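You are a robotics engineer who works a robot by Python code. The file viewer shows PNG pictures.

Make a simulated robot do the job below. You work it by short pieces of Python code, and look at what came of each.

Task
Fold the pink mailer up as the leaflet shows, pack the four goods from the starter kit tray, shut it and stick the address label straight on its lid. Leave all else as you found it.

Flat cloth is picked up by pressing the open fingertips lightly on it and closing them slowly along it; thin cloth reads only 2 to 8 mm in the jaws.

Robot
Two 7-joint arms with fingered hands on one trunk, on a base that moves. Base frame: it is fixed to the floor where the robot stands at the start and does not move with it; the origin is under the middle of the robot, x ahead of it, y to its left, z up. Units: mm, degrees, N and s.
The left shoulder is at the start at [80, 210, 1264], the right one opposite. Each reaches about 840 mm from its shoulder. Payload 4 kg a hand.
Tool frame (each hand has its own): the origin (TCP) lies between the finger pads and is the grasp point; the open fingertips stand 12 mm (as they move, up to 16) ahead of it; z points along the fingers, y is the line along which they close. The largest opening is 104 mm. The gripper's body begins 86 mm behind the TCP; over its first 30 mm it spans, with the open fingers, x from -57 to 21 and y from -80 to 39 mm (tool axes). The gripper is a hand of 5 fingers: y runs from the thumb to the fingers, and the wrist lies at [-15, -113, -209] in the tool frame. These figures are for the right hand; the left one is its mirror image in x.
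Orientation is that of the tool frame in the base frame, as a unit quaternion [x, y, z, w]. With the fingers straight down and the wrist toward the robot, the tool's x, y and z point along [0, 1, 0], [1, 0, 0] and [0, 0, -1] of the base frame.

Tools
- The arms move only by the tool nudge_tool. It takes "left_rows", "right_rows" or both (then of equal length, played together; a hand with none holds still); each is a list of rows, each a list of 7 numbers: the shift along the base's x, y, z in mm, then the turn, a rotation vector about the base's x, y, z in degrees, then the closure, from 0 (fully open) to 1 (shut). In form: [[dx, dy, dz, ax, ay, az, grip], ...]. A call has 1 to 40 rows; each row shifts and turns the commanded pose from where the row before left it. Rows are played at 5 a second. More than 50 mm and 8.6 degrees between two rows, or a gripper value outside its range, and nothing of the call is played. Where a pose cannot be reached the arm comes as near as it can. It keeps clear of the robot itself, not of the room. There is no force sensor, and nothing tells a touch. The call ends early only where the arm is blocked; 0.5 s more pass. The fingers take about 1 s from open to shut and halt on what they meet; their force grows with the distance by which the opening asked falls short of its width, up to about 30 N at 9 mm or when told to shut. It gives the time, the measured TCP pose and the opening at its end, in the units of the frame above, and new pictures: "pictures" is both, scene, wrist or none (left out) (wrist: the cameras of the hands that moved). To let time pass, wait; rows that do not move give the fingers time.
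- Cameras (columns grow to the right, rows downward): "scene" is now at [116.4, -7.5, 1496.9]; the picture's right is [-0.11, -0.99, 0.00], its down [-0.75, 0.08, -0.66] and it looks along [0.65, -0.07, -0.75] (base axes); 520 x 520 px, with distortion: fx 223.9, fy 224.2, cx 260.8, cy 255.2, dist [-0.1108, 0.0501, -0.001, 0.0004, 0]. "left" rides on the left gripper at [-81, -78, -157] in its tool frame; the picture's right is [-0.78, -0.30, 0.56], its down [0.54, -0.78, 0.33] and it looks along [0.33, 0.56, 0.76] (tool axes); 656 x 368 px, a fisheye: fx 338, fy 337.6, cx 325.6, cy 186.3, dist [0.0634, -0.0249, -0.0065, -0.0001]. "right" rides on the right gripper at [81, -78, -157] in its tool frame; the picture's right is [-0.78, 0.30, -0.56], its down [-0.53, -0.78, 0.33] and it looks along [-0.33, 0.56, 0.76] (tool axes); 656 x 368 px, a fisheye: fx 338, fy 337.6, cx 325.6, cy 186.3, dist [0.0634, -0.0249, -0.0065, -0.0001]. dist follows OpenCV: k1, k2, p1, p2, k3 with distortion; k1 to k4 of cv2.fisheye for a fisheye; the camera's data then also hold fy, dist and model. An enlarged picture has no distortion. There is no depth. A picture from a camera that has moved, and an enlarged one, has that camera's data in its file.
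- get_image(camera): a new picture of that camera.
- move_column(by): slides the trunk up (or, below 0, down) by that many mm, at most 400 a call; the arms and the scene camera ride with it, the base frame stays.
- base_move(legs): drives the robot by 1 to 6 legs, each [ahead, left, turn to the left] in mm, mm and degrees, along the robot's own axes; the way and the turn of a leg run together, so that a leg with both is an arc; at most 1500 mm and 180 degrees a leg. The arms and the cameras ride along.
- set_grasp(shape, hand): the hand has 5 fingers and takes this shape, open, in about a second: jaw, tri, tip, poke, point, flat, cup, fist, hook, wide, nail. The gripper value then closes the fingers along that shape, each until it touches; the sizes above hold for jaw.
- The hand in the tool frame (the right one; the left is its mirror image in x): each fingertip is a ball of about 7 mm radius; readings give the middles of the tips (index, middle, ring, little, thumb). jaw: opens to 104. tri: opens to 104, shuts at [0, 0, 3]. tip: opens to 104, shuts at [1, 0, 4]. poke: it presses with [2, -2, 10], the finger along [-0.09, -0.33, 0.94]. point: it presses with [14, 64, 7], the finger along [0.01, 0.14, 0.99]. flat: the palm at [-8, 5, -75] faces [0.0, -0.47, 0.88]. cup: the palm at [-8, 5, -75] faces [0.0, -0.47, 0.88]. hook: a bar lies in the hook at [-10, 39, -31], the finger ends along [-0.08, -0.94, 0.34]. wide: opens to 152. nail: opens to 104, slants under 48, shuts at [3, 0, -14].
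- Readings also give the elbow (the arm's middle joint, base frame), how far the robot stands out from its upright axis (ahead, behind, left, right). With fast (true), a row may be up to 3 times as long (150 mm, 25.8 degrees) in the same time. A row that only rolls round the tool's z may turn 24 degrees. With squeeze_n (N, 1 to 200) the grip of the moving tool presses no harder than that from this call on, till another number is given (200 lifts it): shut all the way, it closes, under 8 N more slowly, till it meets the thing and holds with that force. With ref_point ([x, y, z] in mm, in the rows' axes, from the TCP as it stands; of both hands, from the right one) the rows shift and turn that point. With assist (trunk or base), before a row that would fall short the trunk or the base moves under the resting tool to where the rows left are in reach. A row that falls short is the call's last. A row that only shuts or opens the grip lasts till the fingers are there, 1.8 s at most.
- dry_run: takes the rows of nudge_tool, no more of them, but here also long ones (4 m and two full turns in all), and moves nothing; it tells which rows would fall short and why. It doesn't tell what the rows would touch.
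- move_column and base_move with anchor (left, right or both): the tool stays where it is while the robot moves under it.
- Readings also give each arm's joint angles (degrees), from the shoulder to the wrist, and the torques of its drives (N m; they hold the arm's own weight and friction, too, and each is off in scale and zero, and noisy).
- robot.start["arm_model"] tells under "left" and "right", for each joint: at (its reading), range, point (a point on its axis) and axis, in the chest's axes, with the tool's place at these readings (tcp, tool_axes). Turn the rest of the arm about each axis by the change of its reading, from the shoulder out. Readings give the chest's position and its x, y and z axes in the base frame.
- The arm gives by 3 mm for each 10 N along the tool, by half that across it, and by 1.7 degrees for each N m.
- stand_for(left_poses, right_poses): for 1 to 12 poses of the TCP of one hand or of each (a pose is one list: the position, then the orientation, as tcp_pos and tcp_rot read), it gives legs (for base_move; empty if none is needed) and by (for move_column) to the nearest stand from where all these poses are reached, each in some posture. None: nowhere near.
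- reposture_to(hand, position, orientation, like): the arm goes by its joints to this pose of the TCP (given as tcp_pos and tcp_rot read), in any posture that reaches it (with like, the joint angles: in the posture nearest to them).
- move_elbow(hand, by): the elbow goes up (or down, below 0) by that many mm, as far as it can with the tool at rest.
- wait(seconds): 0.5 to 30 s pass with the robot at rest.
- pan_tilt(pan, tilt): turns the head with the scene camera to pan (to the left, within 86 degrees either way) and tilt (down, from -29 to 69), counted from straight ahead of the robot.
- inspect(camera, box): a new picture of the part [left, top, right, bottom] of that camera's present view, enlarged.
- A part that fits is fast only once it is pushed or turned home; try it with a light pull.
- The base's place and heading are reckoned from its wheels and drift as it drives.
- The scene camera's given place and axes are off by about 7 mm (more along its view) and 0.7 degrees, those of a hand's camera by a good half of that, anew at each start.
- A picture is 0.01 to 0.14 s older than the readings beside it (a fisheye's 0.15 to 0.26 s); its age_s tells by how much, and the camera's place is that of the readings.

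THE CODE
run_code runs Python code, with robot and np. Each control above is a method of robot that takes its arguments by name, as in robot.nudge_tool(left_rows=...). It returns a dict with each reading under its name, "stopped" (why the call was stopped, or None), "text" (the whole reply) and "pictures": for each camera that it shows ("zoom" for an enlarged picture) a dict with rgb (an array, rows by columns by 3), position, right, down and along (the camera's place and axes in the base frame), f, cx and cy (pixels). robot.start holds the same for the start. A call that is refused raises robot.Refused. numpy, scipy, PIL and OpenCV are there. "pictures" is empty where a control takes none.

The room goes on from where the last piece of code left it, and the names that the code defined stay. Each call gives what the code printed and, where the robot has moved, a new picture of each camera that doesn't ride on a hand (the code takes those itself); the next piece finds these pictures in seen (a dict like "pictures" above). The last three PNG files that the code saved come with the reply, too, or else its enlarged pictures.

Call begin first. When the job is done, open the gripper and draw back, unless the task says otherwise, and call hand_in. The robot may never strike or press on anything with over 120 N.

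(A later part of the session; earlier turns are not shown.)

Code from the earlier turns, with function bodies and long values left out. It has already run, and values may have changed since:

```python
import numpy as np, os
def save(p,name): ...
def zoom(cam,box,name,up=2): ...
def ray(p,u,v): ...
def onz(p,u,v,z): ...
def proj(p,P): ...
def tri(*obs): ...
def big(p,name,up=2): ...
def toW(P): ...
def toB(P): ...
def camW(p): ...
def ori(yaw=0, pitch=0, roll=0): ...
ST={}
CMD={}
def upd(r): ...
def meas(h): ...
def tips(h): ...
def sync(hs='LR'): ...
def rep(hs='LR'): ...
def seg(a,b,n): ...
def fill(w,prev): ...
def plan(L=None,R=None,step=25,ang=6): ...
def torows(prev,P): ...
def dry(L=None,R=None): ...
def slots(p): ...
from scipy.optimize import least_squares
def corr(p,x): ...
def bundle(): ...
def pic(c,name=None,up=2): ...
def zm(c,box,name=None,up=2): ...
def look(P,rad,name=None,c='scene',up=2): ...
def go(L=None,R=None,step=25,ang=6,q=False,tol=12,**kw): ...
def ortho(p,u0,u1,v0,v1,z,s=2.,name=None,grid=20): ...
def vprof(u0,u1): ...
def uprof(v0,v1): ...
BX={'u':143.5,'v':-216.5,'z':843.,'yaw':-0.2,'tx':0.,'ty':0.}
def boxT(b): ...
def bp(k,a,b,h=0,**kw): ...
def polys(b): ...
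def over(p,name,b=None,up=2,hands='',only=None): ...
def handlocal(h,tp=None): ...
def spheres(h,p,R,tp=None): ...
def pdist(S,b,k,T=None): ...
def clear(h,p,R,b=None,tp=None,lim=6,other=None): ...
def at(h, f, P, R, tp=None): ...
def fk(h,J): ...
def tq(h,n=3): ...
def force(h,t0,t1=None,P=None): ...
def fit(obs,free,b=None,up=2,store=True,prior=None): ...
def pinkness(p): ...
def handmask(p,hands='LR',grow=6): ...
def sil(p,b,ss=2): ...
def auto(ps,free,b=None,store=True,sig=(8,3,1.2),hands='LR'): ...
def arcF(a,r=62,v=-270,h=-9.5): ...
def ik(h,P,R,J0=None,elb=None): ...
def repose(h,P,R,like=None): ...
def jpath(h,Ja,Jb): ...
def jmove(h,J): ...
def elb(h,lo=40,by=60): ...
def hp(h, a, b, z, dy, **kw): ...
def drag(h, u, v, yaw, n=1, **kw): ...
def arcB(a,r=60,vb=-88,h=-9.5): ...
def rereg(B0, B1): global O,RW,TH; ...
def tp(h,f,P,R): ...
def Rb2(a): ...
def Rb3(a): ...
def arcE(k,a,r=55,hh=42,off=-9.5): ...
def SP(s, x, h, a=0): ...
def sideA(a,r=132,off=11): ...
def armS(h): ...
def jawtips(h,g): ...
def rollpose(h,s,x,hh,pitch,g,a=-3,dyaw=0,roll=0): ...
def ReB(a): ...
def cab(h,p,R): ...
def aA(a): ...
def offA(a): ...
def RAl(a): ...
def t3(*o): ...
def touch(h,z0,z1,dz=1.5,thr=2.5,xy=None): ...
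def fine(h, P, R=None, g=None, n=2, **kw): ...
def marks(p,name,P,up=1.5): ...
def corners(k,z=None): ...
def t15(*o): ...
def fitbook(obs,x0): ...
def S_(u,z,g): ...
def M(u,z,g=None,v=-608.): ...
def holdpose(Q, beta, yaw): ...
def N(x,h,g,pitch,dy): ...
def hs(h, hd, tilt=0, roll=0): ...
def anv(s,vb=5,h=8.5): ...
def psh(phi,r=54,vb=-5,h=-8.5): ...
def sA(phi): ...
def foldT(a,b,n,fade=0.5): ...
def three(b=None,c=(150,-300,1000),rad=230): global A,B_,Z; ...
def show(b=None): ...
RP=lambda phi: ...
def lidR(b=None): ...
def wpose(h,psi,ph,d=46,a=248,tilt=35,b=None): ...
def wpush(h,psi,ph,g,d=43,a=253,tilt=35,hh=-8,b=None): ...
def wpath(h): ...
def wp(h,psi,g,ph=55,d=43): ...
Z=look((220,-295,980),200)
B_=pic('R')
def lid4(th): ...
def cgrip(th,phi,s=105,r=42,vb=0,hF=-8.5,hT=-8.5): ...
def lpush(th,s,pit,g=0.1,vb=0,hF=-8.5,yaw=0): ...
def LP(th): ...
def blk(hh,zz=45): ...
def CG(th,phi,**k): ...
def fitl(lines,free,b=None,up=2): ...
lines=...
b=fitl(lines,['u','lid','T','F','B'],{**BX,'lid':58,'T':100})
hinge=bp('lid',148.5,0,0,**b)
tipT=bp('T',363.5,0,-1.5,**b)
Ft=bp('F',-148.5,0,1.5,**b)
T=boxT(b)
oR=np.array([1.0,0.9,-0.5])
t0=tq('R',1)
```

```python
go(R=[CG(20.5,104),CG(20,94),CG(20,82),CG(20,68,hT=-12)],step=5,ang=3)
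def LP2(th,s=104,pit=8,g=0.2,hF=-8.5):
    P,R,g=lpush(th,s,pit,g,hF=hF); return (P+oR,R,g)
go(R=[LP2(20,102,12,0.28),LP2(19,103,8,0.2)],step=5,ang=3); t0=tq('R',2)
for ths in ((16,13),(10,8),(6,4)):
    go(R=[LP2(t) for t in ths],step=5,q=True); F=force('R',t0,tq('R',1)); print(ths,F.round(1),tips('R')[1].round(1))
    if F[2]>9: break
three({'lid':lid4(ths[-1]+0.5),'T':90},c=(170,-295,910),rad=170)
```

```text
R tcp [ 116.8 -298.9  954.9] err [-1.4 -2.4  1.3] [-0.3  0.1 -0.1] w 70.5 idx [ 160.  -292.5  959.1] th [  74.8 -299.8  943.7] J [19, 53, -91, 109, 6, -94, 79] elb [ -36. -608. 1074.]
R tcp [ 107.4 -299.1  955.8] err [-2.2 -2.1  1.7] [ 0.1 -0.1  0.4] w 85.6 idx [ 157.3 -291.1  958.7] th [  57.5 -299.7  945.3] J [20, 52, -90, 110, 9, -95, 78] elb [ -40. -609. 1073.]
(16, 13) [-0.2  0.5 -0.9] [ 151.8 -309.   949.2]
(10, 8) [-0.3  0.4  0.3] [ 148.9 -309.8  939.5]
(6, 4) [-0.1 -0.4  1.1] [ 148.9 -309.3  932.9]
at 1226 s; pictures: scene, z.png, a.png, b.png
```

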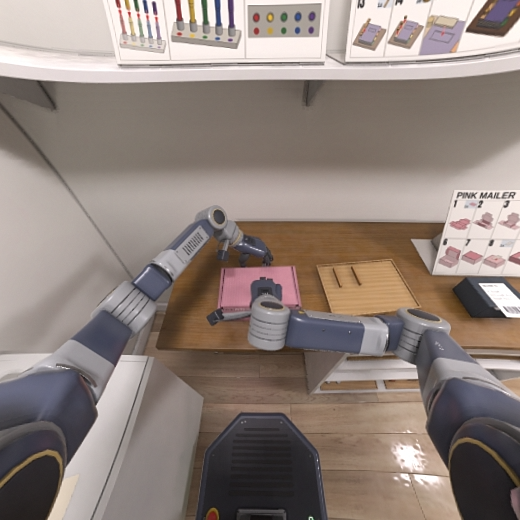

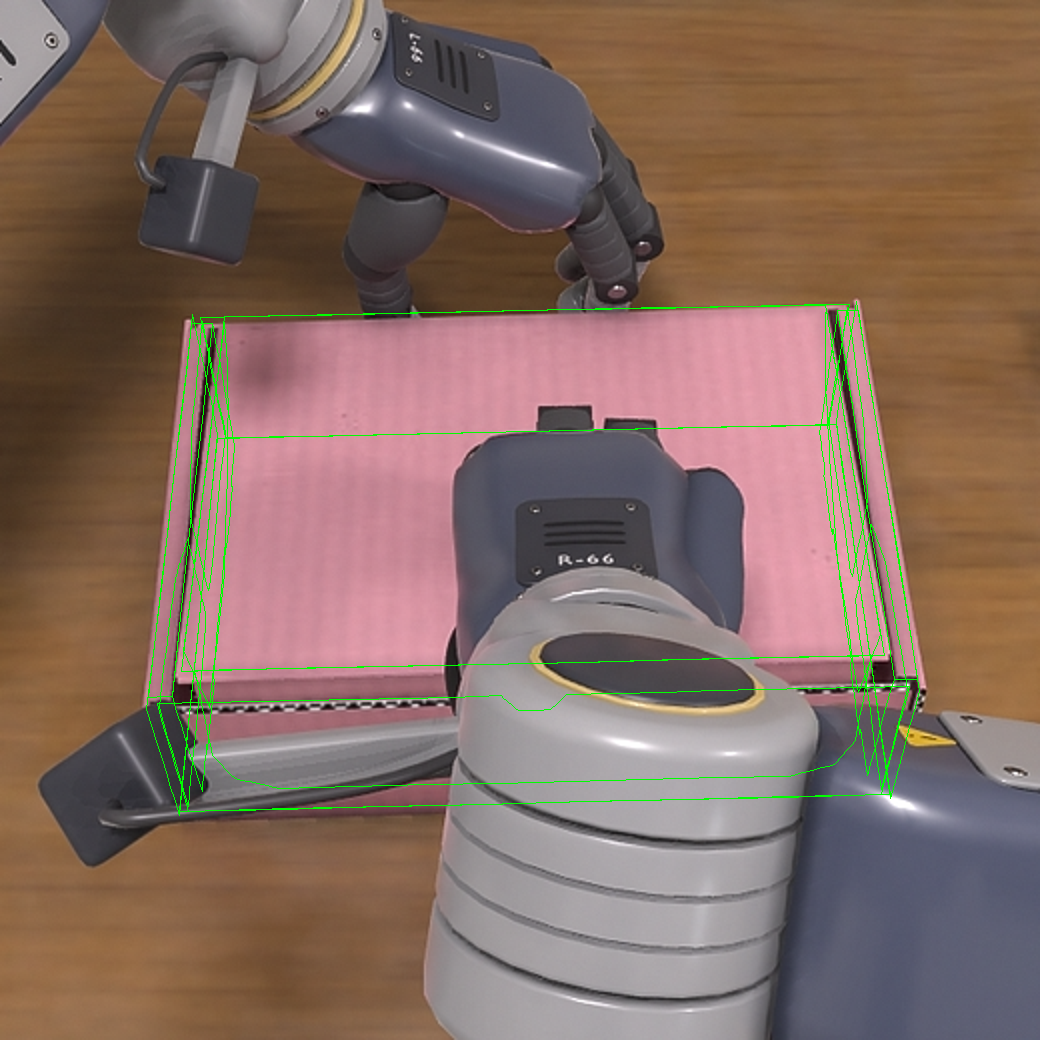

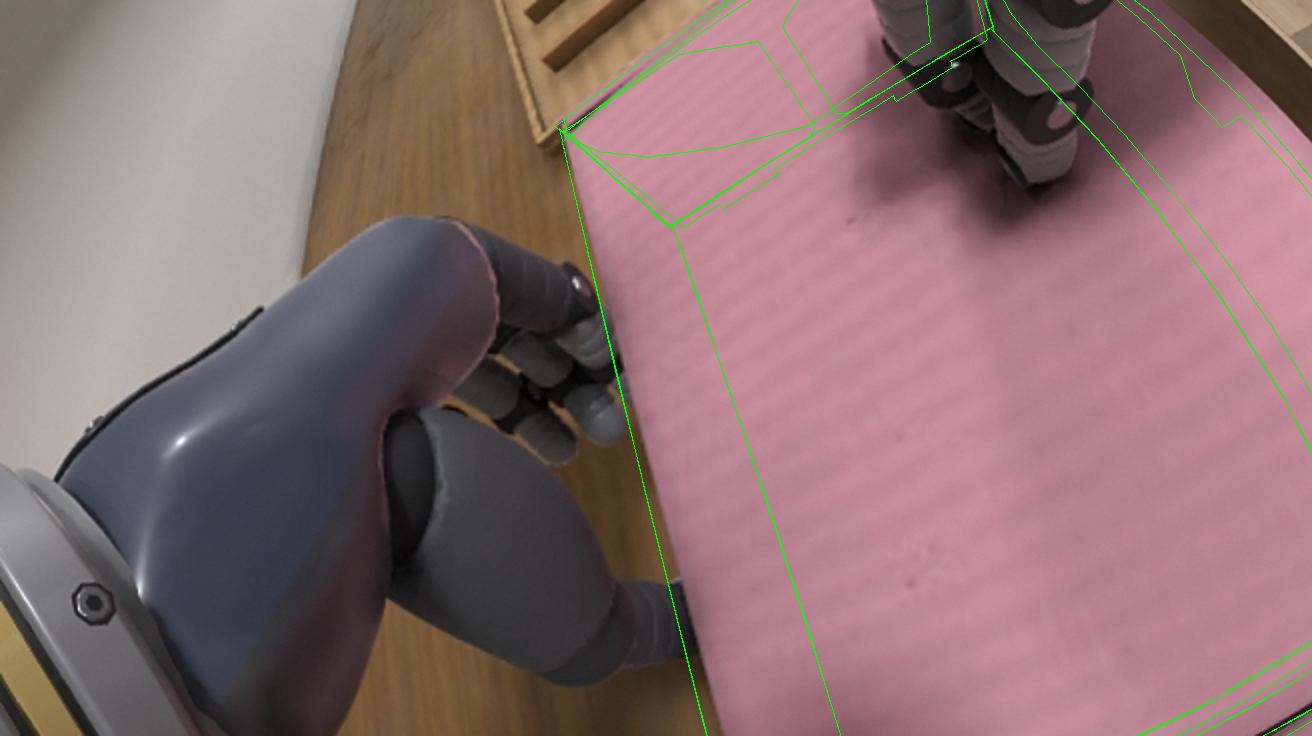

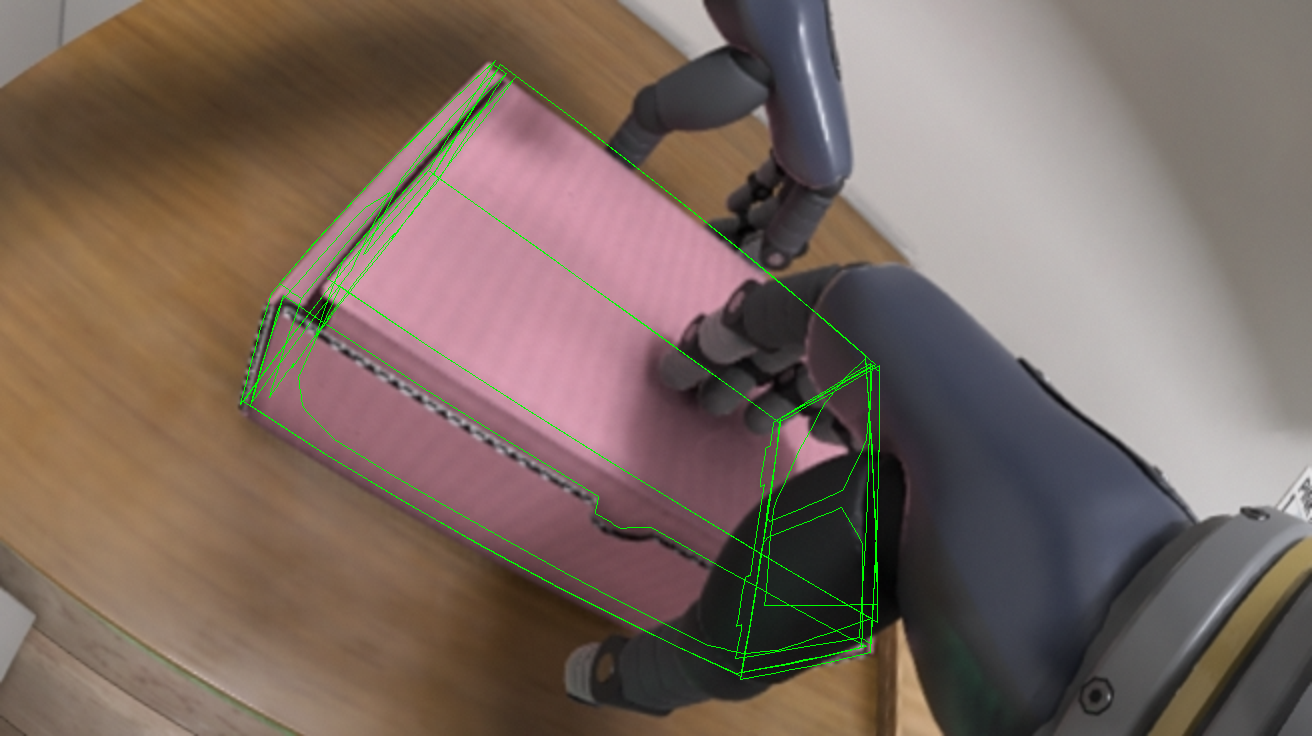

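```python
t0=tq('R',1); P=CMD['R'][0].copy()
for i in range(9):
    P=P+[0,0,-2]; go(R=(P.copy(),None),q=True); F=force('R',t0,tq('R',1)); print(tips('R')[1].round(1),F.round(1))
    if F[2]>6: break
B1=pic('R'); upd(robot.wait(seconds=2))
go(R=(P+[0,0,30],None),step=6); go(R=(P+[-10,-10,80],None),step=15,q=True)
upd(robot.wait(seconds=2))
three({'lid':90,'T':90},c=(170,-295,910),rad=170); big(B1,'a.png',2)
```

```text
[ 147.8 -309.2  930.3] [ 0.1  0.6 -0.7]
[ 147.4 -309.7  929. ] [-0.8  0.5 -1.3]
[ 145.7 -310.   925.7] [-2.5  0.1  0.5]
[ 147.2 -308.5  923.8] [-1.8 -0.5 -0.7]
[ 147.2 -308.4  923.7] [-1.5 -0.5 -0.8]
[ 147.4 -308.   921.4] [-1.9  0.6 -0.2]
[ 148.9 -308.6  921.9] [-1.6  1.7  1. ]
[ 149.1 -308.9  920.8] [-2.1  1.7  7. ]
R tcp [ 100.  -300.   940.4] err [-1.  -2.8 -1.8] [0.  0.1 0.5] w 84.3 idx [ 148.7 -293.   943.7] th [  50.  -300.7  930.1] J [20, 51, -93, 110, 7, -94, 79] elb [ -45. -612. 1068.]
at 1244 s; pictures: scene, z.png, b.png, a.png
```

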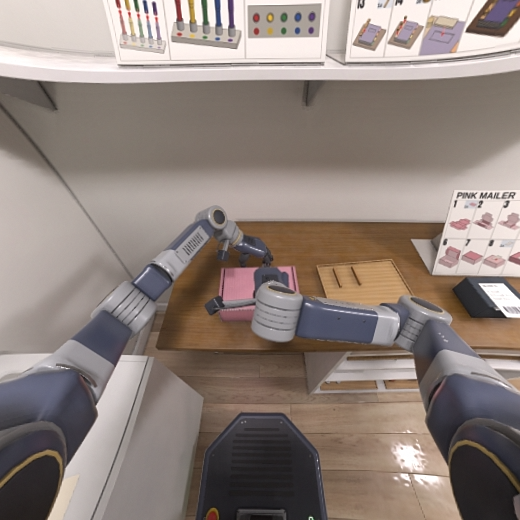

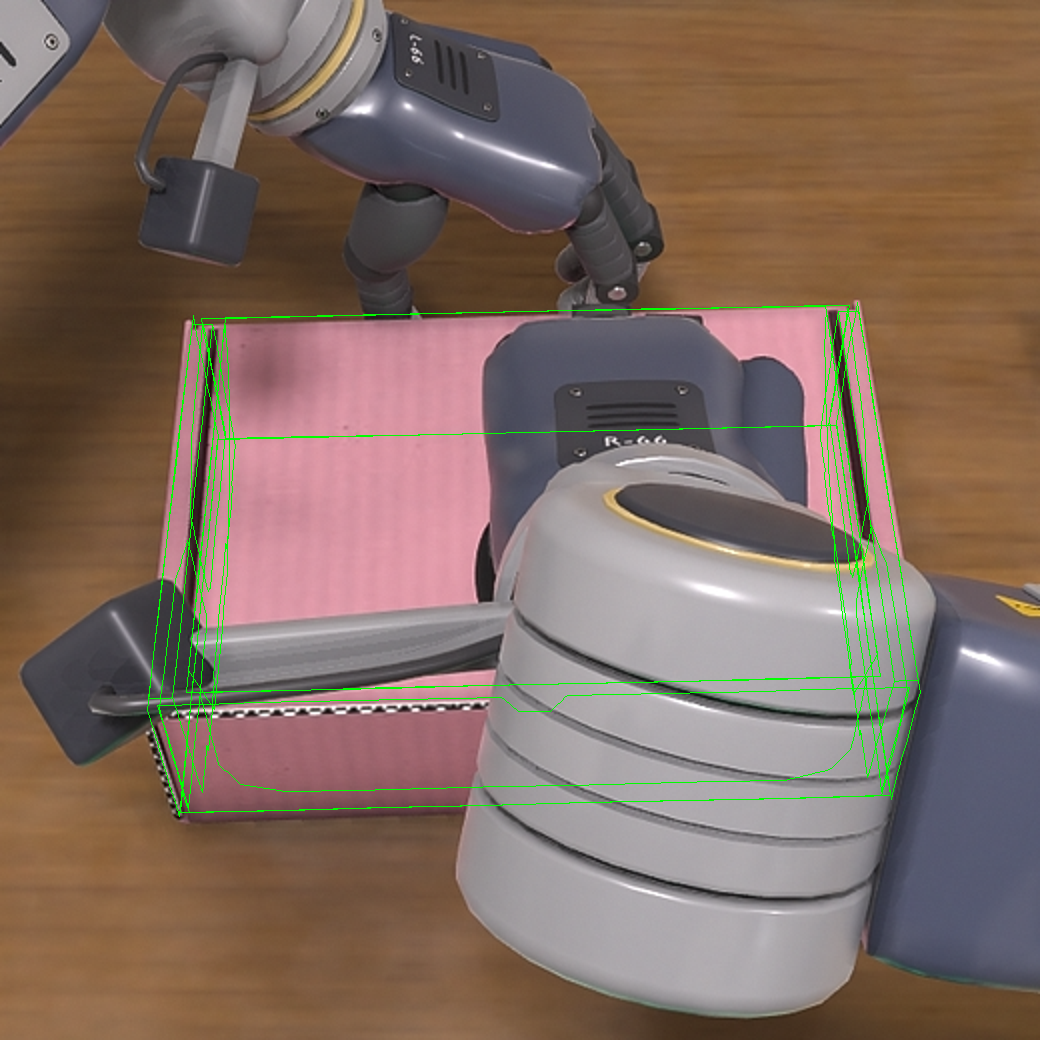

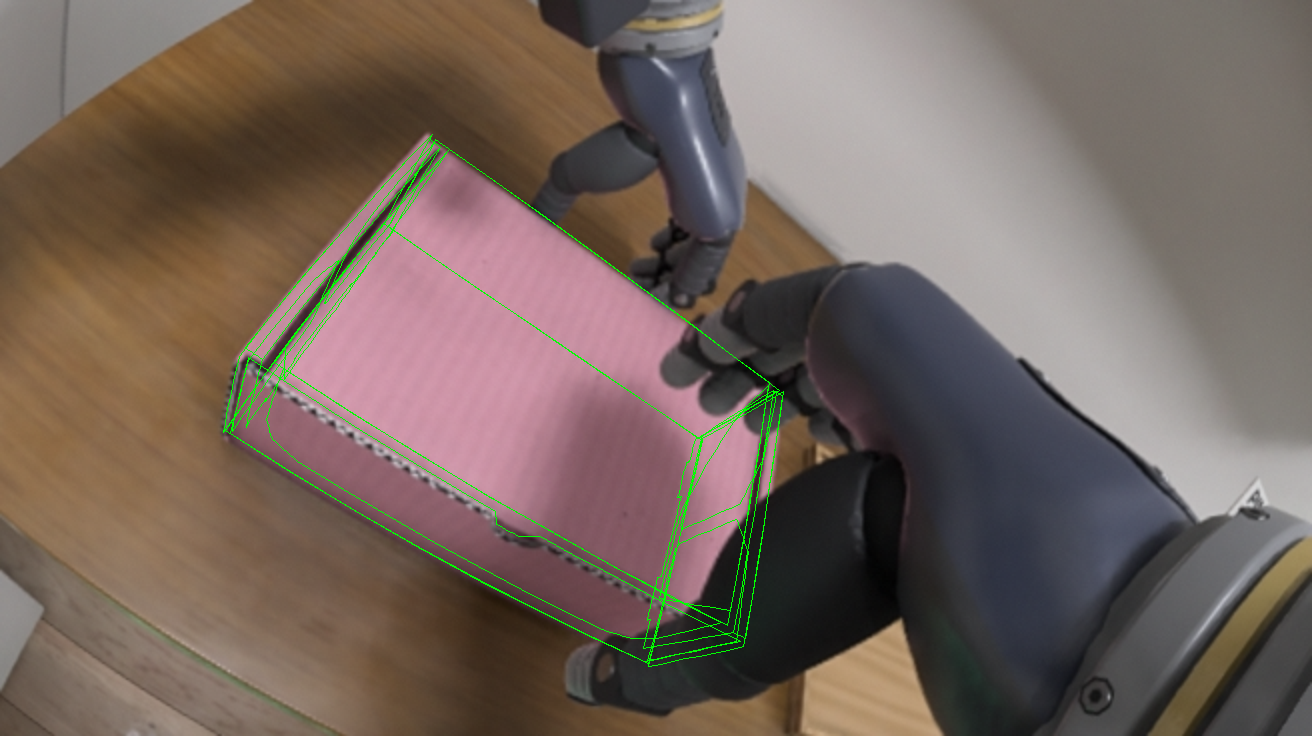

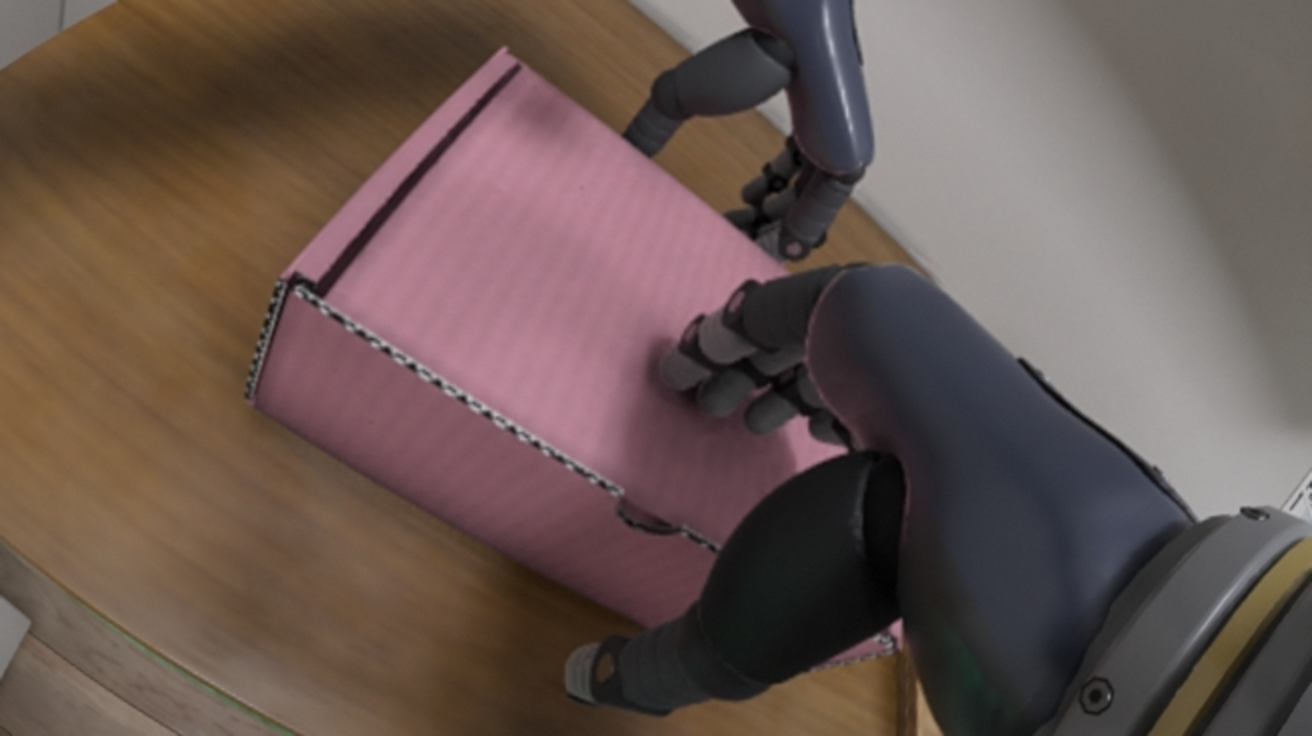

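```python
go(L=[(CMD['L'][0]+[15,0,0],None),(CMD['L'][0]+[15,10,90],None),((130,-40,1040),ori(-60,15))],R=[None,None,((110,-560,1060),ori(25,15),0.4)],step=18)
upd(robot.wait(seconds=3))
Z=look((175,-295,900),160,'z.png'); A=pic('L','a.png'); Zl=look((130,-1010,900),130,'zl.png',up=2)
```

```text
L tcp [ 132.3  -39.3 1039.1] err [ 2.3  0.7 -0.9] [-0.2 -0.2 -0.1] w 46.7 idx [ 141.7  -68.9 1043.3] th [ 117.8  -13.4 1028. ] J [64, 45, -45, 95, 83, -94, -50] elb [-176.   97. 1031.]
R tcp [ 109.7 -561.1 1059.4] err [-0.3 -1.1 -0.6] [0.1 0.2 0.1] w 54.8 idx [ 138.1 -540.5 1064.6] th [  82.7 -573.6 1047.9] J [92, 72, -85, 121, 74, -51, 3] elb [-284. -794. 1157.]
at 1252 s; pictures: scene, z.png, a.png, zl.png
```

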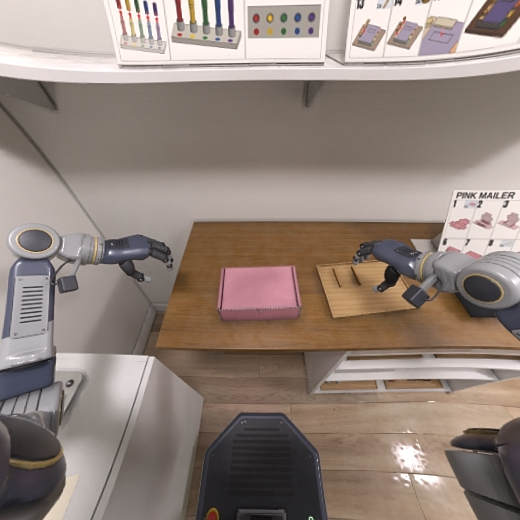

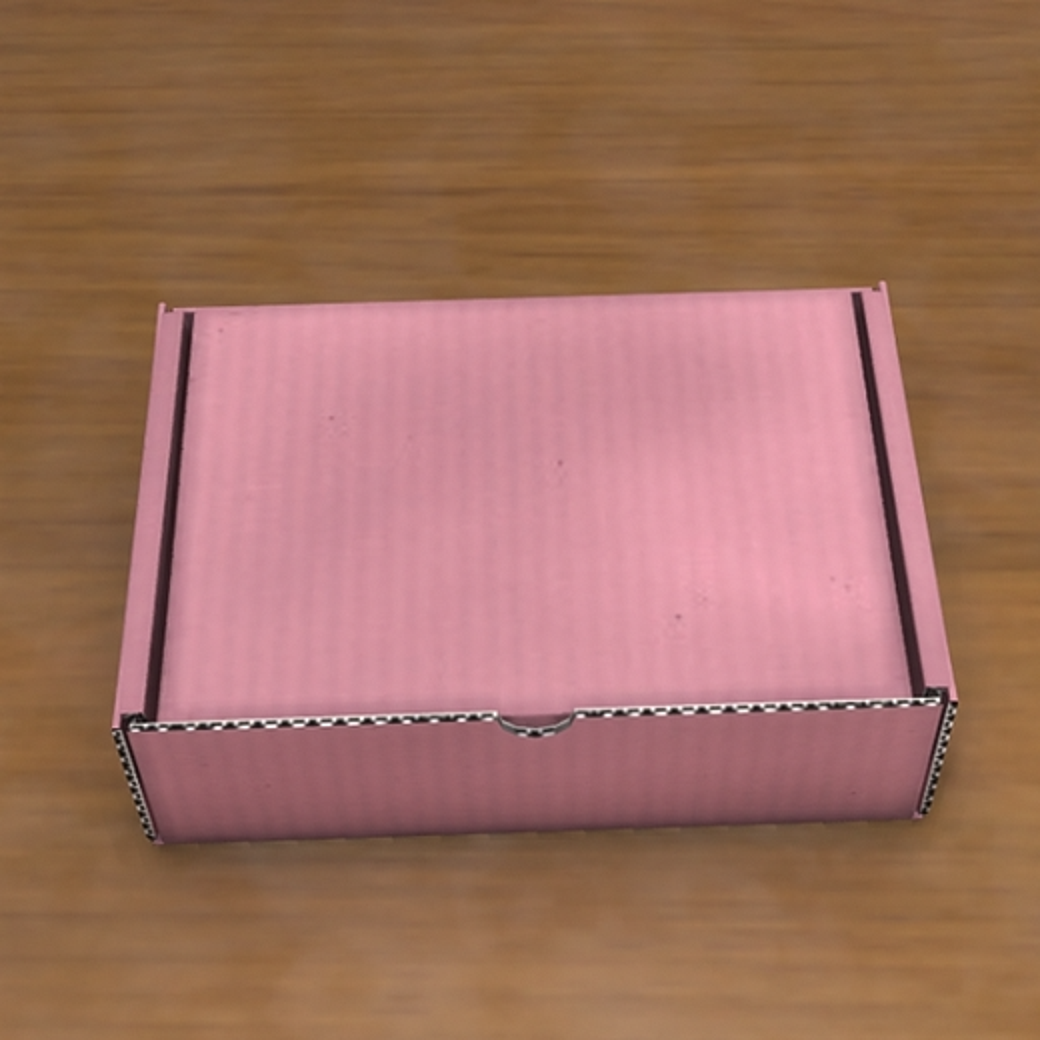

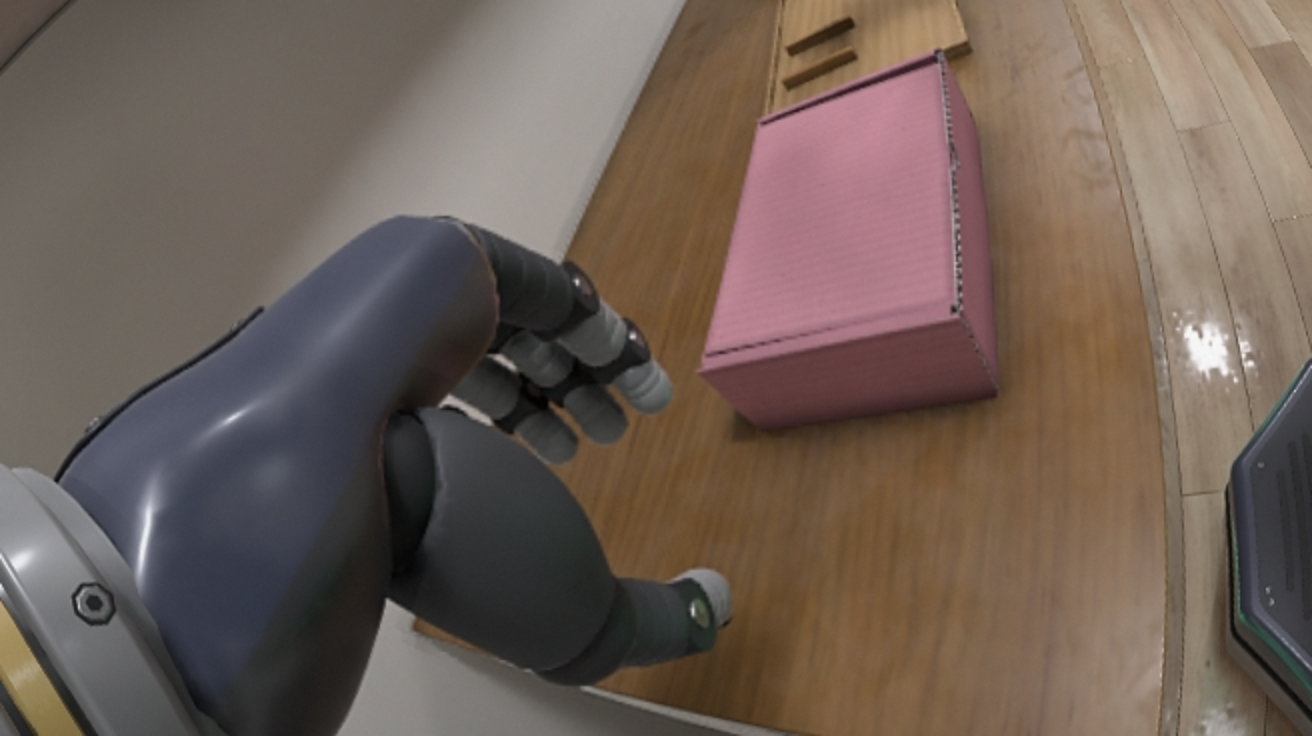

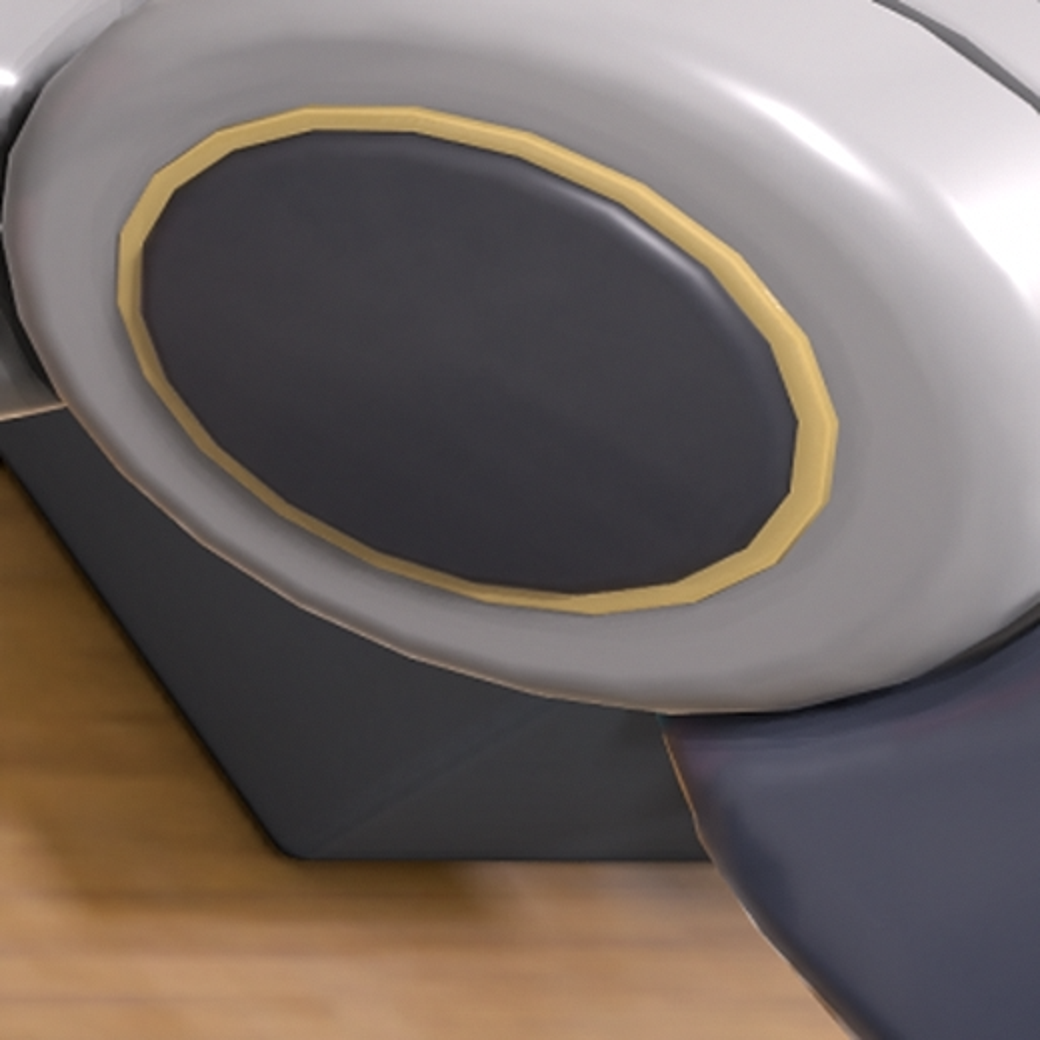

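```python
BX.update(lid=90.5,T=90,u=174.5)
r=upd(robot.base_move(legs=[[-130,-450,0]])); sync(); print(r['stopped']); rep(); print(toW(ST['chest position']))
go(R=((-30,-1180,1060),ori(10,15),0.4))
upd(robot.pan_tilt(pan=-15,tilt=45))
Zl=look((130,-1020,900),120,'zl.png',up=2); H1=pic('R','h1.png')
```

```text
None
L tcp [   4.6 -501.  1040.1] err [0. 0. 0.] [0. 0. 0.] w 46.7 idx [  13.7 -530.7 1044.2] th [  -9.5 -475.  1029.1] J [64, 45, -45, 95, 83, -94, -50] elb [-306. -360. 1032.]
R tcp [  -21.5 -1020.8  1058.3] err [0. 0. 0.] [0. 0. 0.] w 62.6 idx [  10.2 -999.8 1064.3] th [  -54.7 -1036.6  1045.2] J [92, 72, -85, 122, 74, -51, 3] elb [ -417. -1250.  1160.]
[-461.2 -757.1 1254.1]
R tcp [  -29.6 -1178.5  1062.5] err [0.4 1.5 2.5] [0.2 0.  0.3] w 62.6 idx [    6.2 -1166.   1068.6] th [  -65.7 -1185.6  1049.3] J [105, 71, -80, 108, 86, -53, -14] elb [ -478. -1234.  1155.]
at 1260 s; pictures: scene, zl.png, h1.png
```

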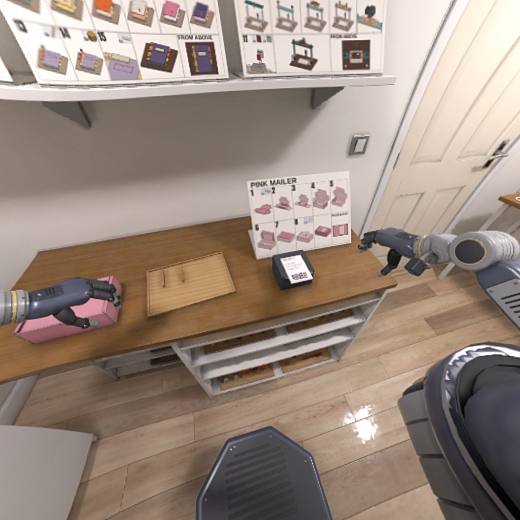

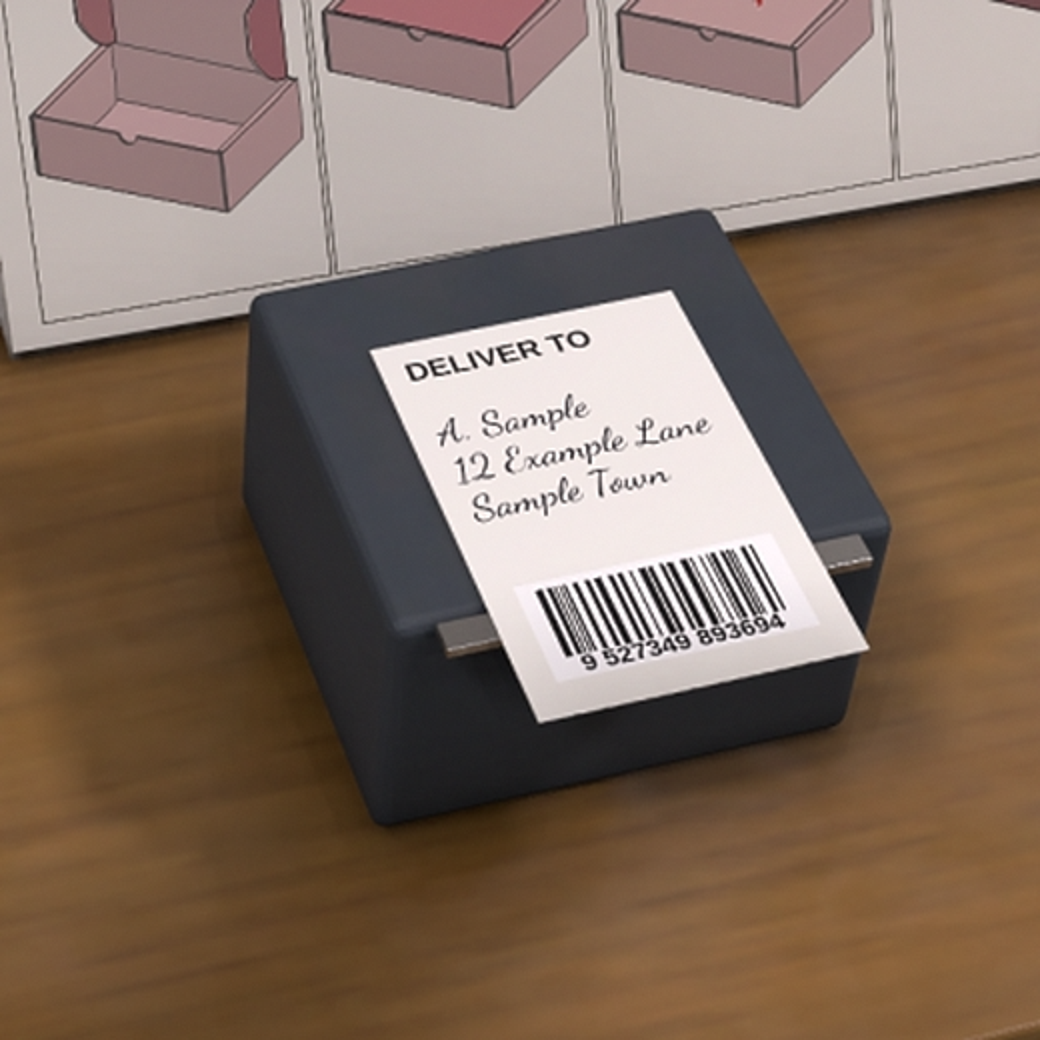

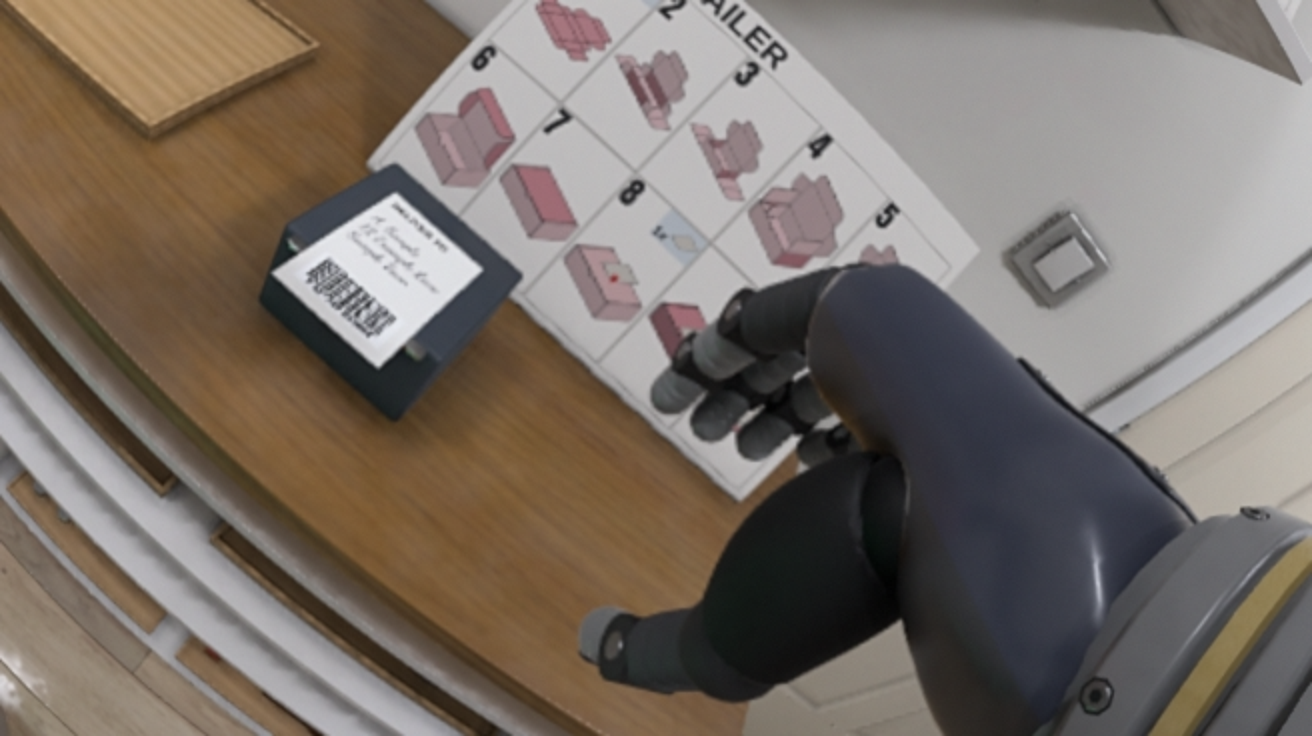

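```python
H2=zm('R',[115,65,275,225],'h2.png',up=2); print(H2['rgb'].shape)
L4=[t3((H1,*a),(Zl,*b)) for a,b in zip([(393,193),(483,269),(379,367),(273,272)],[(369,351),(673,290),(869,650),(538,722)])]
for x in L4: print(x)
print(t3((H1,393,418),(Zl,842,724)),t3((H1,260,299),(Zl,377,826)),t3((H1,523,278),(Zl,712,209)),t3((H1,392,164),(Zl,252,298)))
```

```text
(656, 656, 3)
(array([ 174.3, -997.6,  916.7]), [1.2, 1.2])
(array([  173.6, -1074. ,   918. ]), [0.6, 0.6])
(array([   61.6, -1073.3,   916.3]), [0.1, 0.1])
(array([  62.7, -997.3,  915.7]), [0.3, 0.3])
(array([   90.4, -1091.6,   849.1]), [0.6, 0.6]) (array([  95.6, -977. ,  843.6]), [0.5, 0.5]) (array([  200.8, -1096.2,   913.1]), [1.4, 1.4]) (array([ 201.4, -977.4,  913.1]), [1.6, 1.6])
at 1260 s; pictures: h2.png
```

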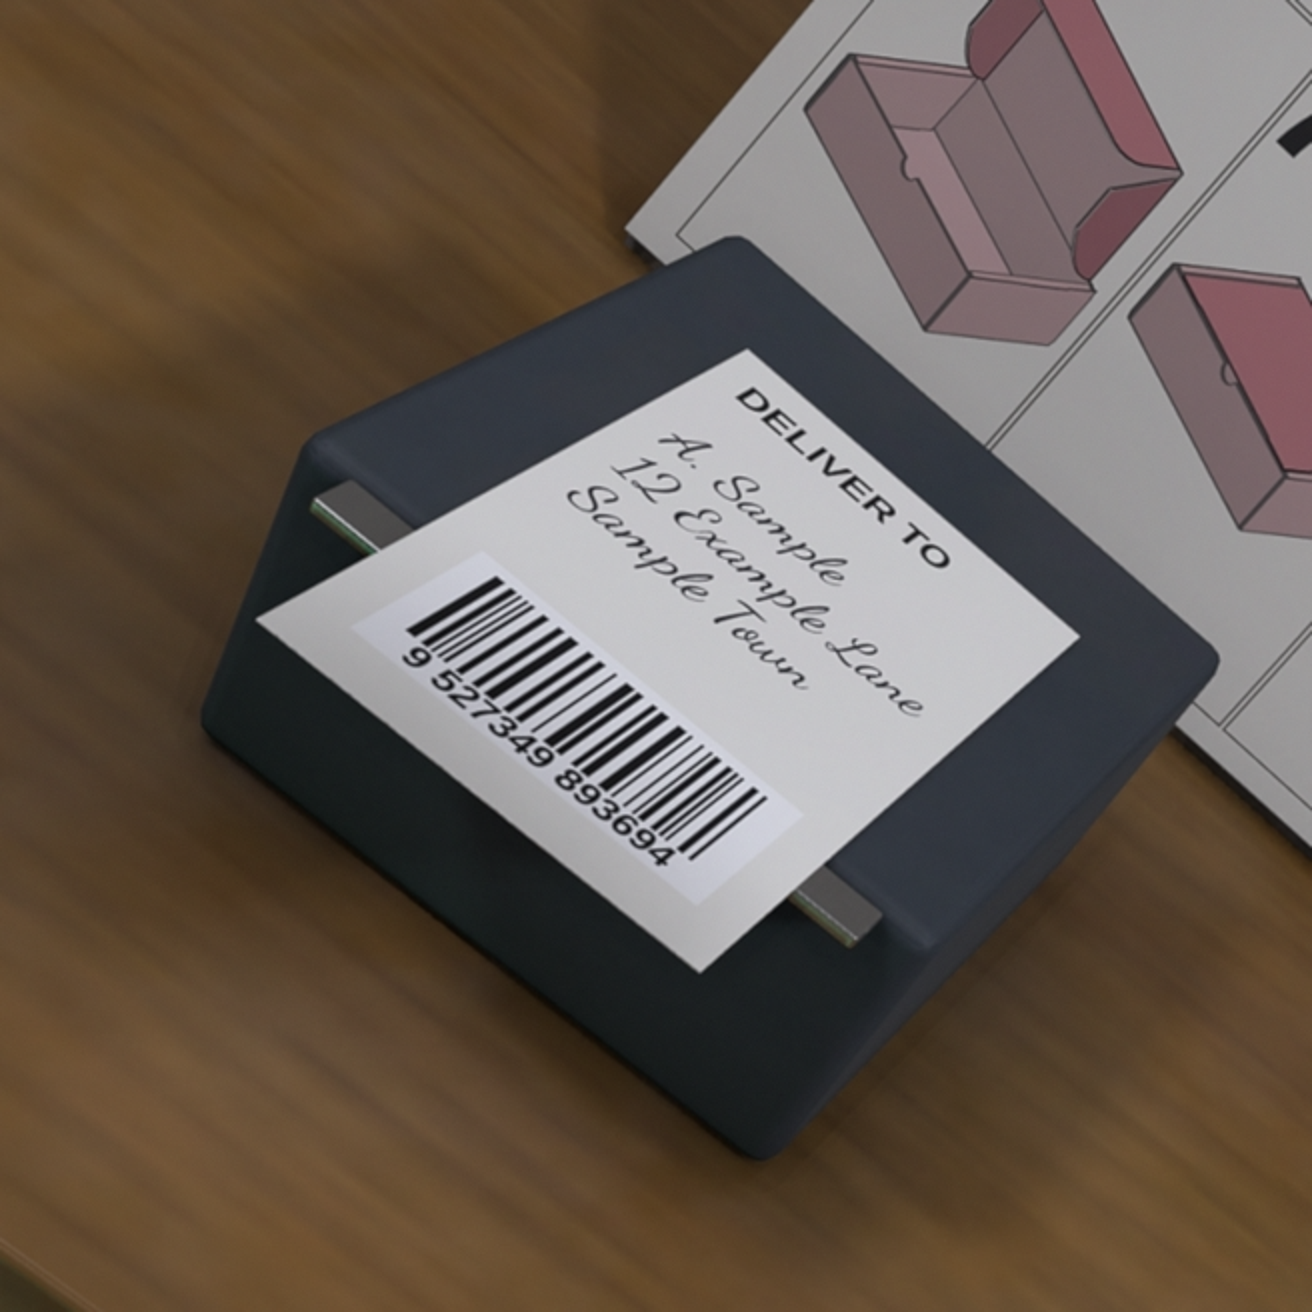

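```python
L4=[t3((H2,*a),(Zl,*b)) for a,b in zip([(747,349),(1080,636),(701,973),(256,620)],[(369,351),(673,290),(869,650),(538,722)])]
for x in L4: print(x)
for a,b in [((312,503),(447,653)),((853,940),(872,562)),((350,481),(438,624)),((882,913),(861,534)),((922,945),(889,522)),((310,448),(397,632)),((765,1160),(840,724))]: print(t3((H2,*a),(Zl,*b)))
LB=np.array([x[0] for x in L4]); print(np.linalg.norm(LB-np.roll(LB,-1,0),axis=1))
```

```text
(array([ 177.1, -998.7,  914.8]), [0.4, 0.4])
(array([  175.7, -1075.2,   915.8]), [0.6, 0.6])
(array([   62.6, -1074.2,   914.3]), [0.4, 0.4])
(array([  63.3, -997.7,  914.3]), [0.6, 0.6])
(array([  87.6, -986.1,  912.6]), [0.5, 0.5])
(array([   86. , -1085.9,   913.7]), [0.4, 0.4])
(array([  94.6, -986.4,  914. ]), [0.6, 0.6])
(array([   92.9, -1086.1,   915.2]), [0.5, 0.5])
(array([   94.6, -1094. ,   914.2]), [1.0, 1.0])
(array([  97.1, -977.9,  911.3]), [0.5, 0.5])
(array([   95.7, -1095. ,   840.7]), [0.2, 0.2])
[ 76.5 113.1  76.5 113.8]
at 1260 s; pictures: none, as the robot has not moved
```

```python
c0=toW(ST['chest position']); print(c0)
def ikat(h,P,R,base,J0=None):
    J,e=ik(h,np.array(P,float)+c0-np.array(base,float),R,J0=J0); return J.round(),round(e,1),(fk(h,J)[0][3]-c0+base).round()
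for base in [(-600,-800,1254),(-620,-800,1130),(-650,-780,1080),(-620,-720,1130)]:
    print(base,ikat('R',(72,-1036,915),ori(0,85),base),ikat('R',(-10,-1036,940),ori(0,80),base))
for base in [(-520,-300,1254),(-520,-300,1150),(-480,-300,1150),(-560,-280,1150)]:
    print(base,ikat('R',(128,-296,942),ori(1,76),base),ikat('L',(190,-250,940),ori(-45,25),base))
```

```text
[-461.6 -756.8 1254.7]
(-600, -800, 1254) (array([  24.,   42., -100.,   25.,   83.,   79.,   -9.]), 0.0, array([ -349., -1115.,  1033.])) (array([  50.,   50., -129.,   64.,   95.,   82.,  -28.]), 0.0, array([ -387., -1208.,  1072.]))
(-620, -800, 1130) (array([ 42.,  51., -99.,  58.,  83.,  63., -26.]), 0.0, array([ -386., -1185.,   942.])) (array([  62.,   55., -114.,   87.,   93.,   61.,  -42.]), 0.0, array([ -447., -1242.,   963.]))
(-650, -780, 1080) (array([ 42.,  52., -87.,  58.,  77.,  52., -25.]), 0.0, array([ -414., -1166.,   895.])) (array([  62.,   54., -101.,   87.,   92.,   48.,  -43.]), 0.0, array([ -482., -1219.,   905.]))
(-620, -720, 1130) (array([ 50.,  51., -95.,  53.,  71.,  59., -13.]), 0.0, array([ -411., -1125.,   942.])) (array([  72.,   55., -111.,   83.,   81.,   54.,  -27.]), 0.0, array([ -490., -1177.,   965.]))
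(-520, -300, 1254) (array([ -0.,  46., -99.,  43., 112.,  79., -43.]), 0.0, array([-226., -533., 1049.])) (array([ 22.,  59., -64.,  47.,  93., -33., -49.]), 0.0, array([-211.,   15., 1093.]))
(-520, -300, 1150) (array([ 11.,  51., -95.,  67., 112.,  73., -62.]), 0.0, array([-220., -580.,  962.])) (array([ 21.,  63., -52.,  56.,  76., -46., -33.]), 0.0, array([-200.,   16., 1006.]))
(-480, -300, 1150) (array([  15.,   50., -101.,   76.,  114.,   79.,  -65.]), 0.0, array([-186., -593.,  961.])) (array([ 28.,  60., -57.,  69.,  71., -47., -24.]), 0.0, array([-183.,   39.,  990.]))
(-560, -280, 1150) (array([ 11.,  52., -90.,  60., 109.,  66., -56.]), 0.0, array([-258., -559.,  965.])) (array([ 12.,  69., -49.,  40.,  81., -44., -42.]), 0.0, array([-213.,   -2., 1032.]))
at 1260 s; pictures: none, as the robot has not moved
```

```python
go(L=((0,-500,1120),ori(-30,20)),q=True)
r=upd(robot.base_move(legs=[[-155,-20,0]])); sync(); print(r['stopped'])
r=upd(robot.move_column(by=-125)); sync(); c0=toW(ST['chest position']); print(c0); rep()
upd(robot.set_grasp(shape='tri',hand='right')); CMD['R'][2]=0
go(R=(None,None,0.7),q=True); upd(robot.wait(seconds=0.5)); print(ST['right_fingertips'])
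RL=ori(-0.5,82)
w=[((-90,-1080,950),ori(0,50)),((-50,-1036,930),RL)]
if dry(R=w+[((72,-1036,915),RL)]): go(R=w)
upd(robot.pan_tilt(pan=-20,tilt=35))
Zl=look((60,-1030,910),170,'zl.png',up=2); H1=pic('R','h1.png')
```

```text
None
[-618.7 -774.7 1131.1]
L tcp [-155.5 -520.5  995.6] err [0. 0. 0.] [0. 0. 0.] w 46.7 idx [-132.9 -541.2 1002.4] th [-180.  -505.9  982. ] J [67, 44, -40, 117, 68, -89, -14] elb [-467. -384.  904.]
R tcp [ -187.1 -1198.9   938.2] err [0. 0. 0.] [0. 0. 0.] w 62.6 idx [ -151.1 -1186.8   944.3] th [ -223.3 -1205.6   925. ] J [105, 71, -80, 108, 85, -53, -13] elb [ -636. -1254.  1033.]
[[9.6, 22.1, 4.6], [-8.3, 23.6, 3.6], [-25.7, -7.0, -56.0], [-37.6, -8.3, -60.5], [-0.1, -22.9, 2.5]]
DRY: every row is in reach
R tcp [  -51.  -1036.    928.2] err [-1.   0.  -1.8] [-0.2  0.1  0.1] w 32.5 idx [  -43.2 -1026.4   949.4] th [  -51.9 -1036.5   904.2] J [99, -8, -79, 90, 141, -36, -143] elb [-555. -940.  836.]
at 1275 s; pictures: scene, zl.png, h1.png
```

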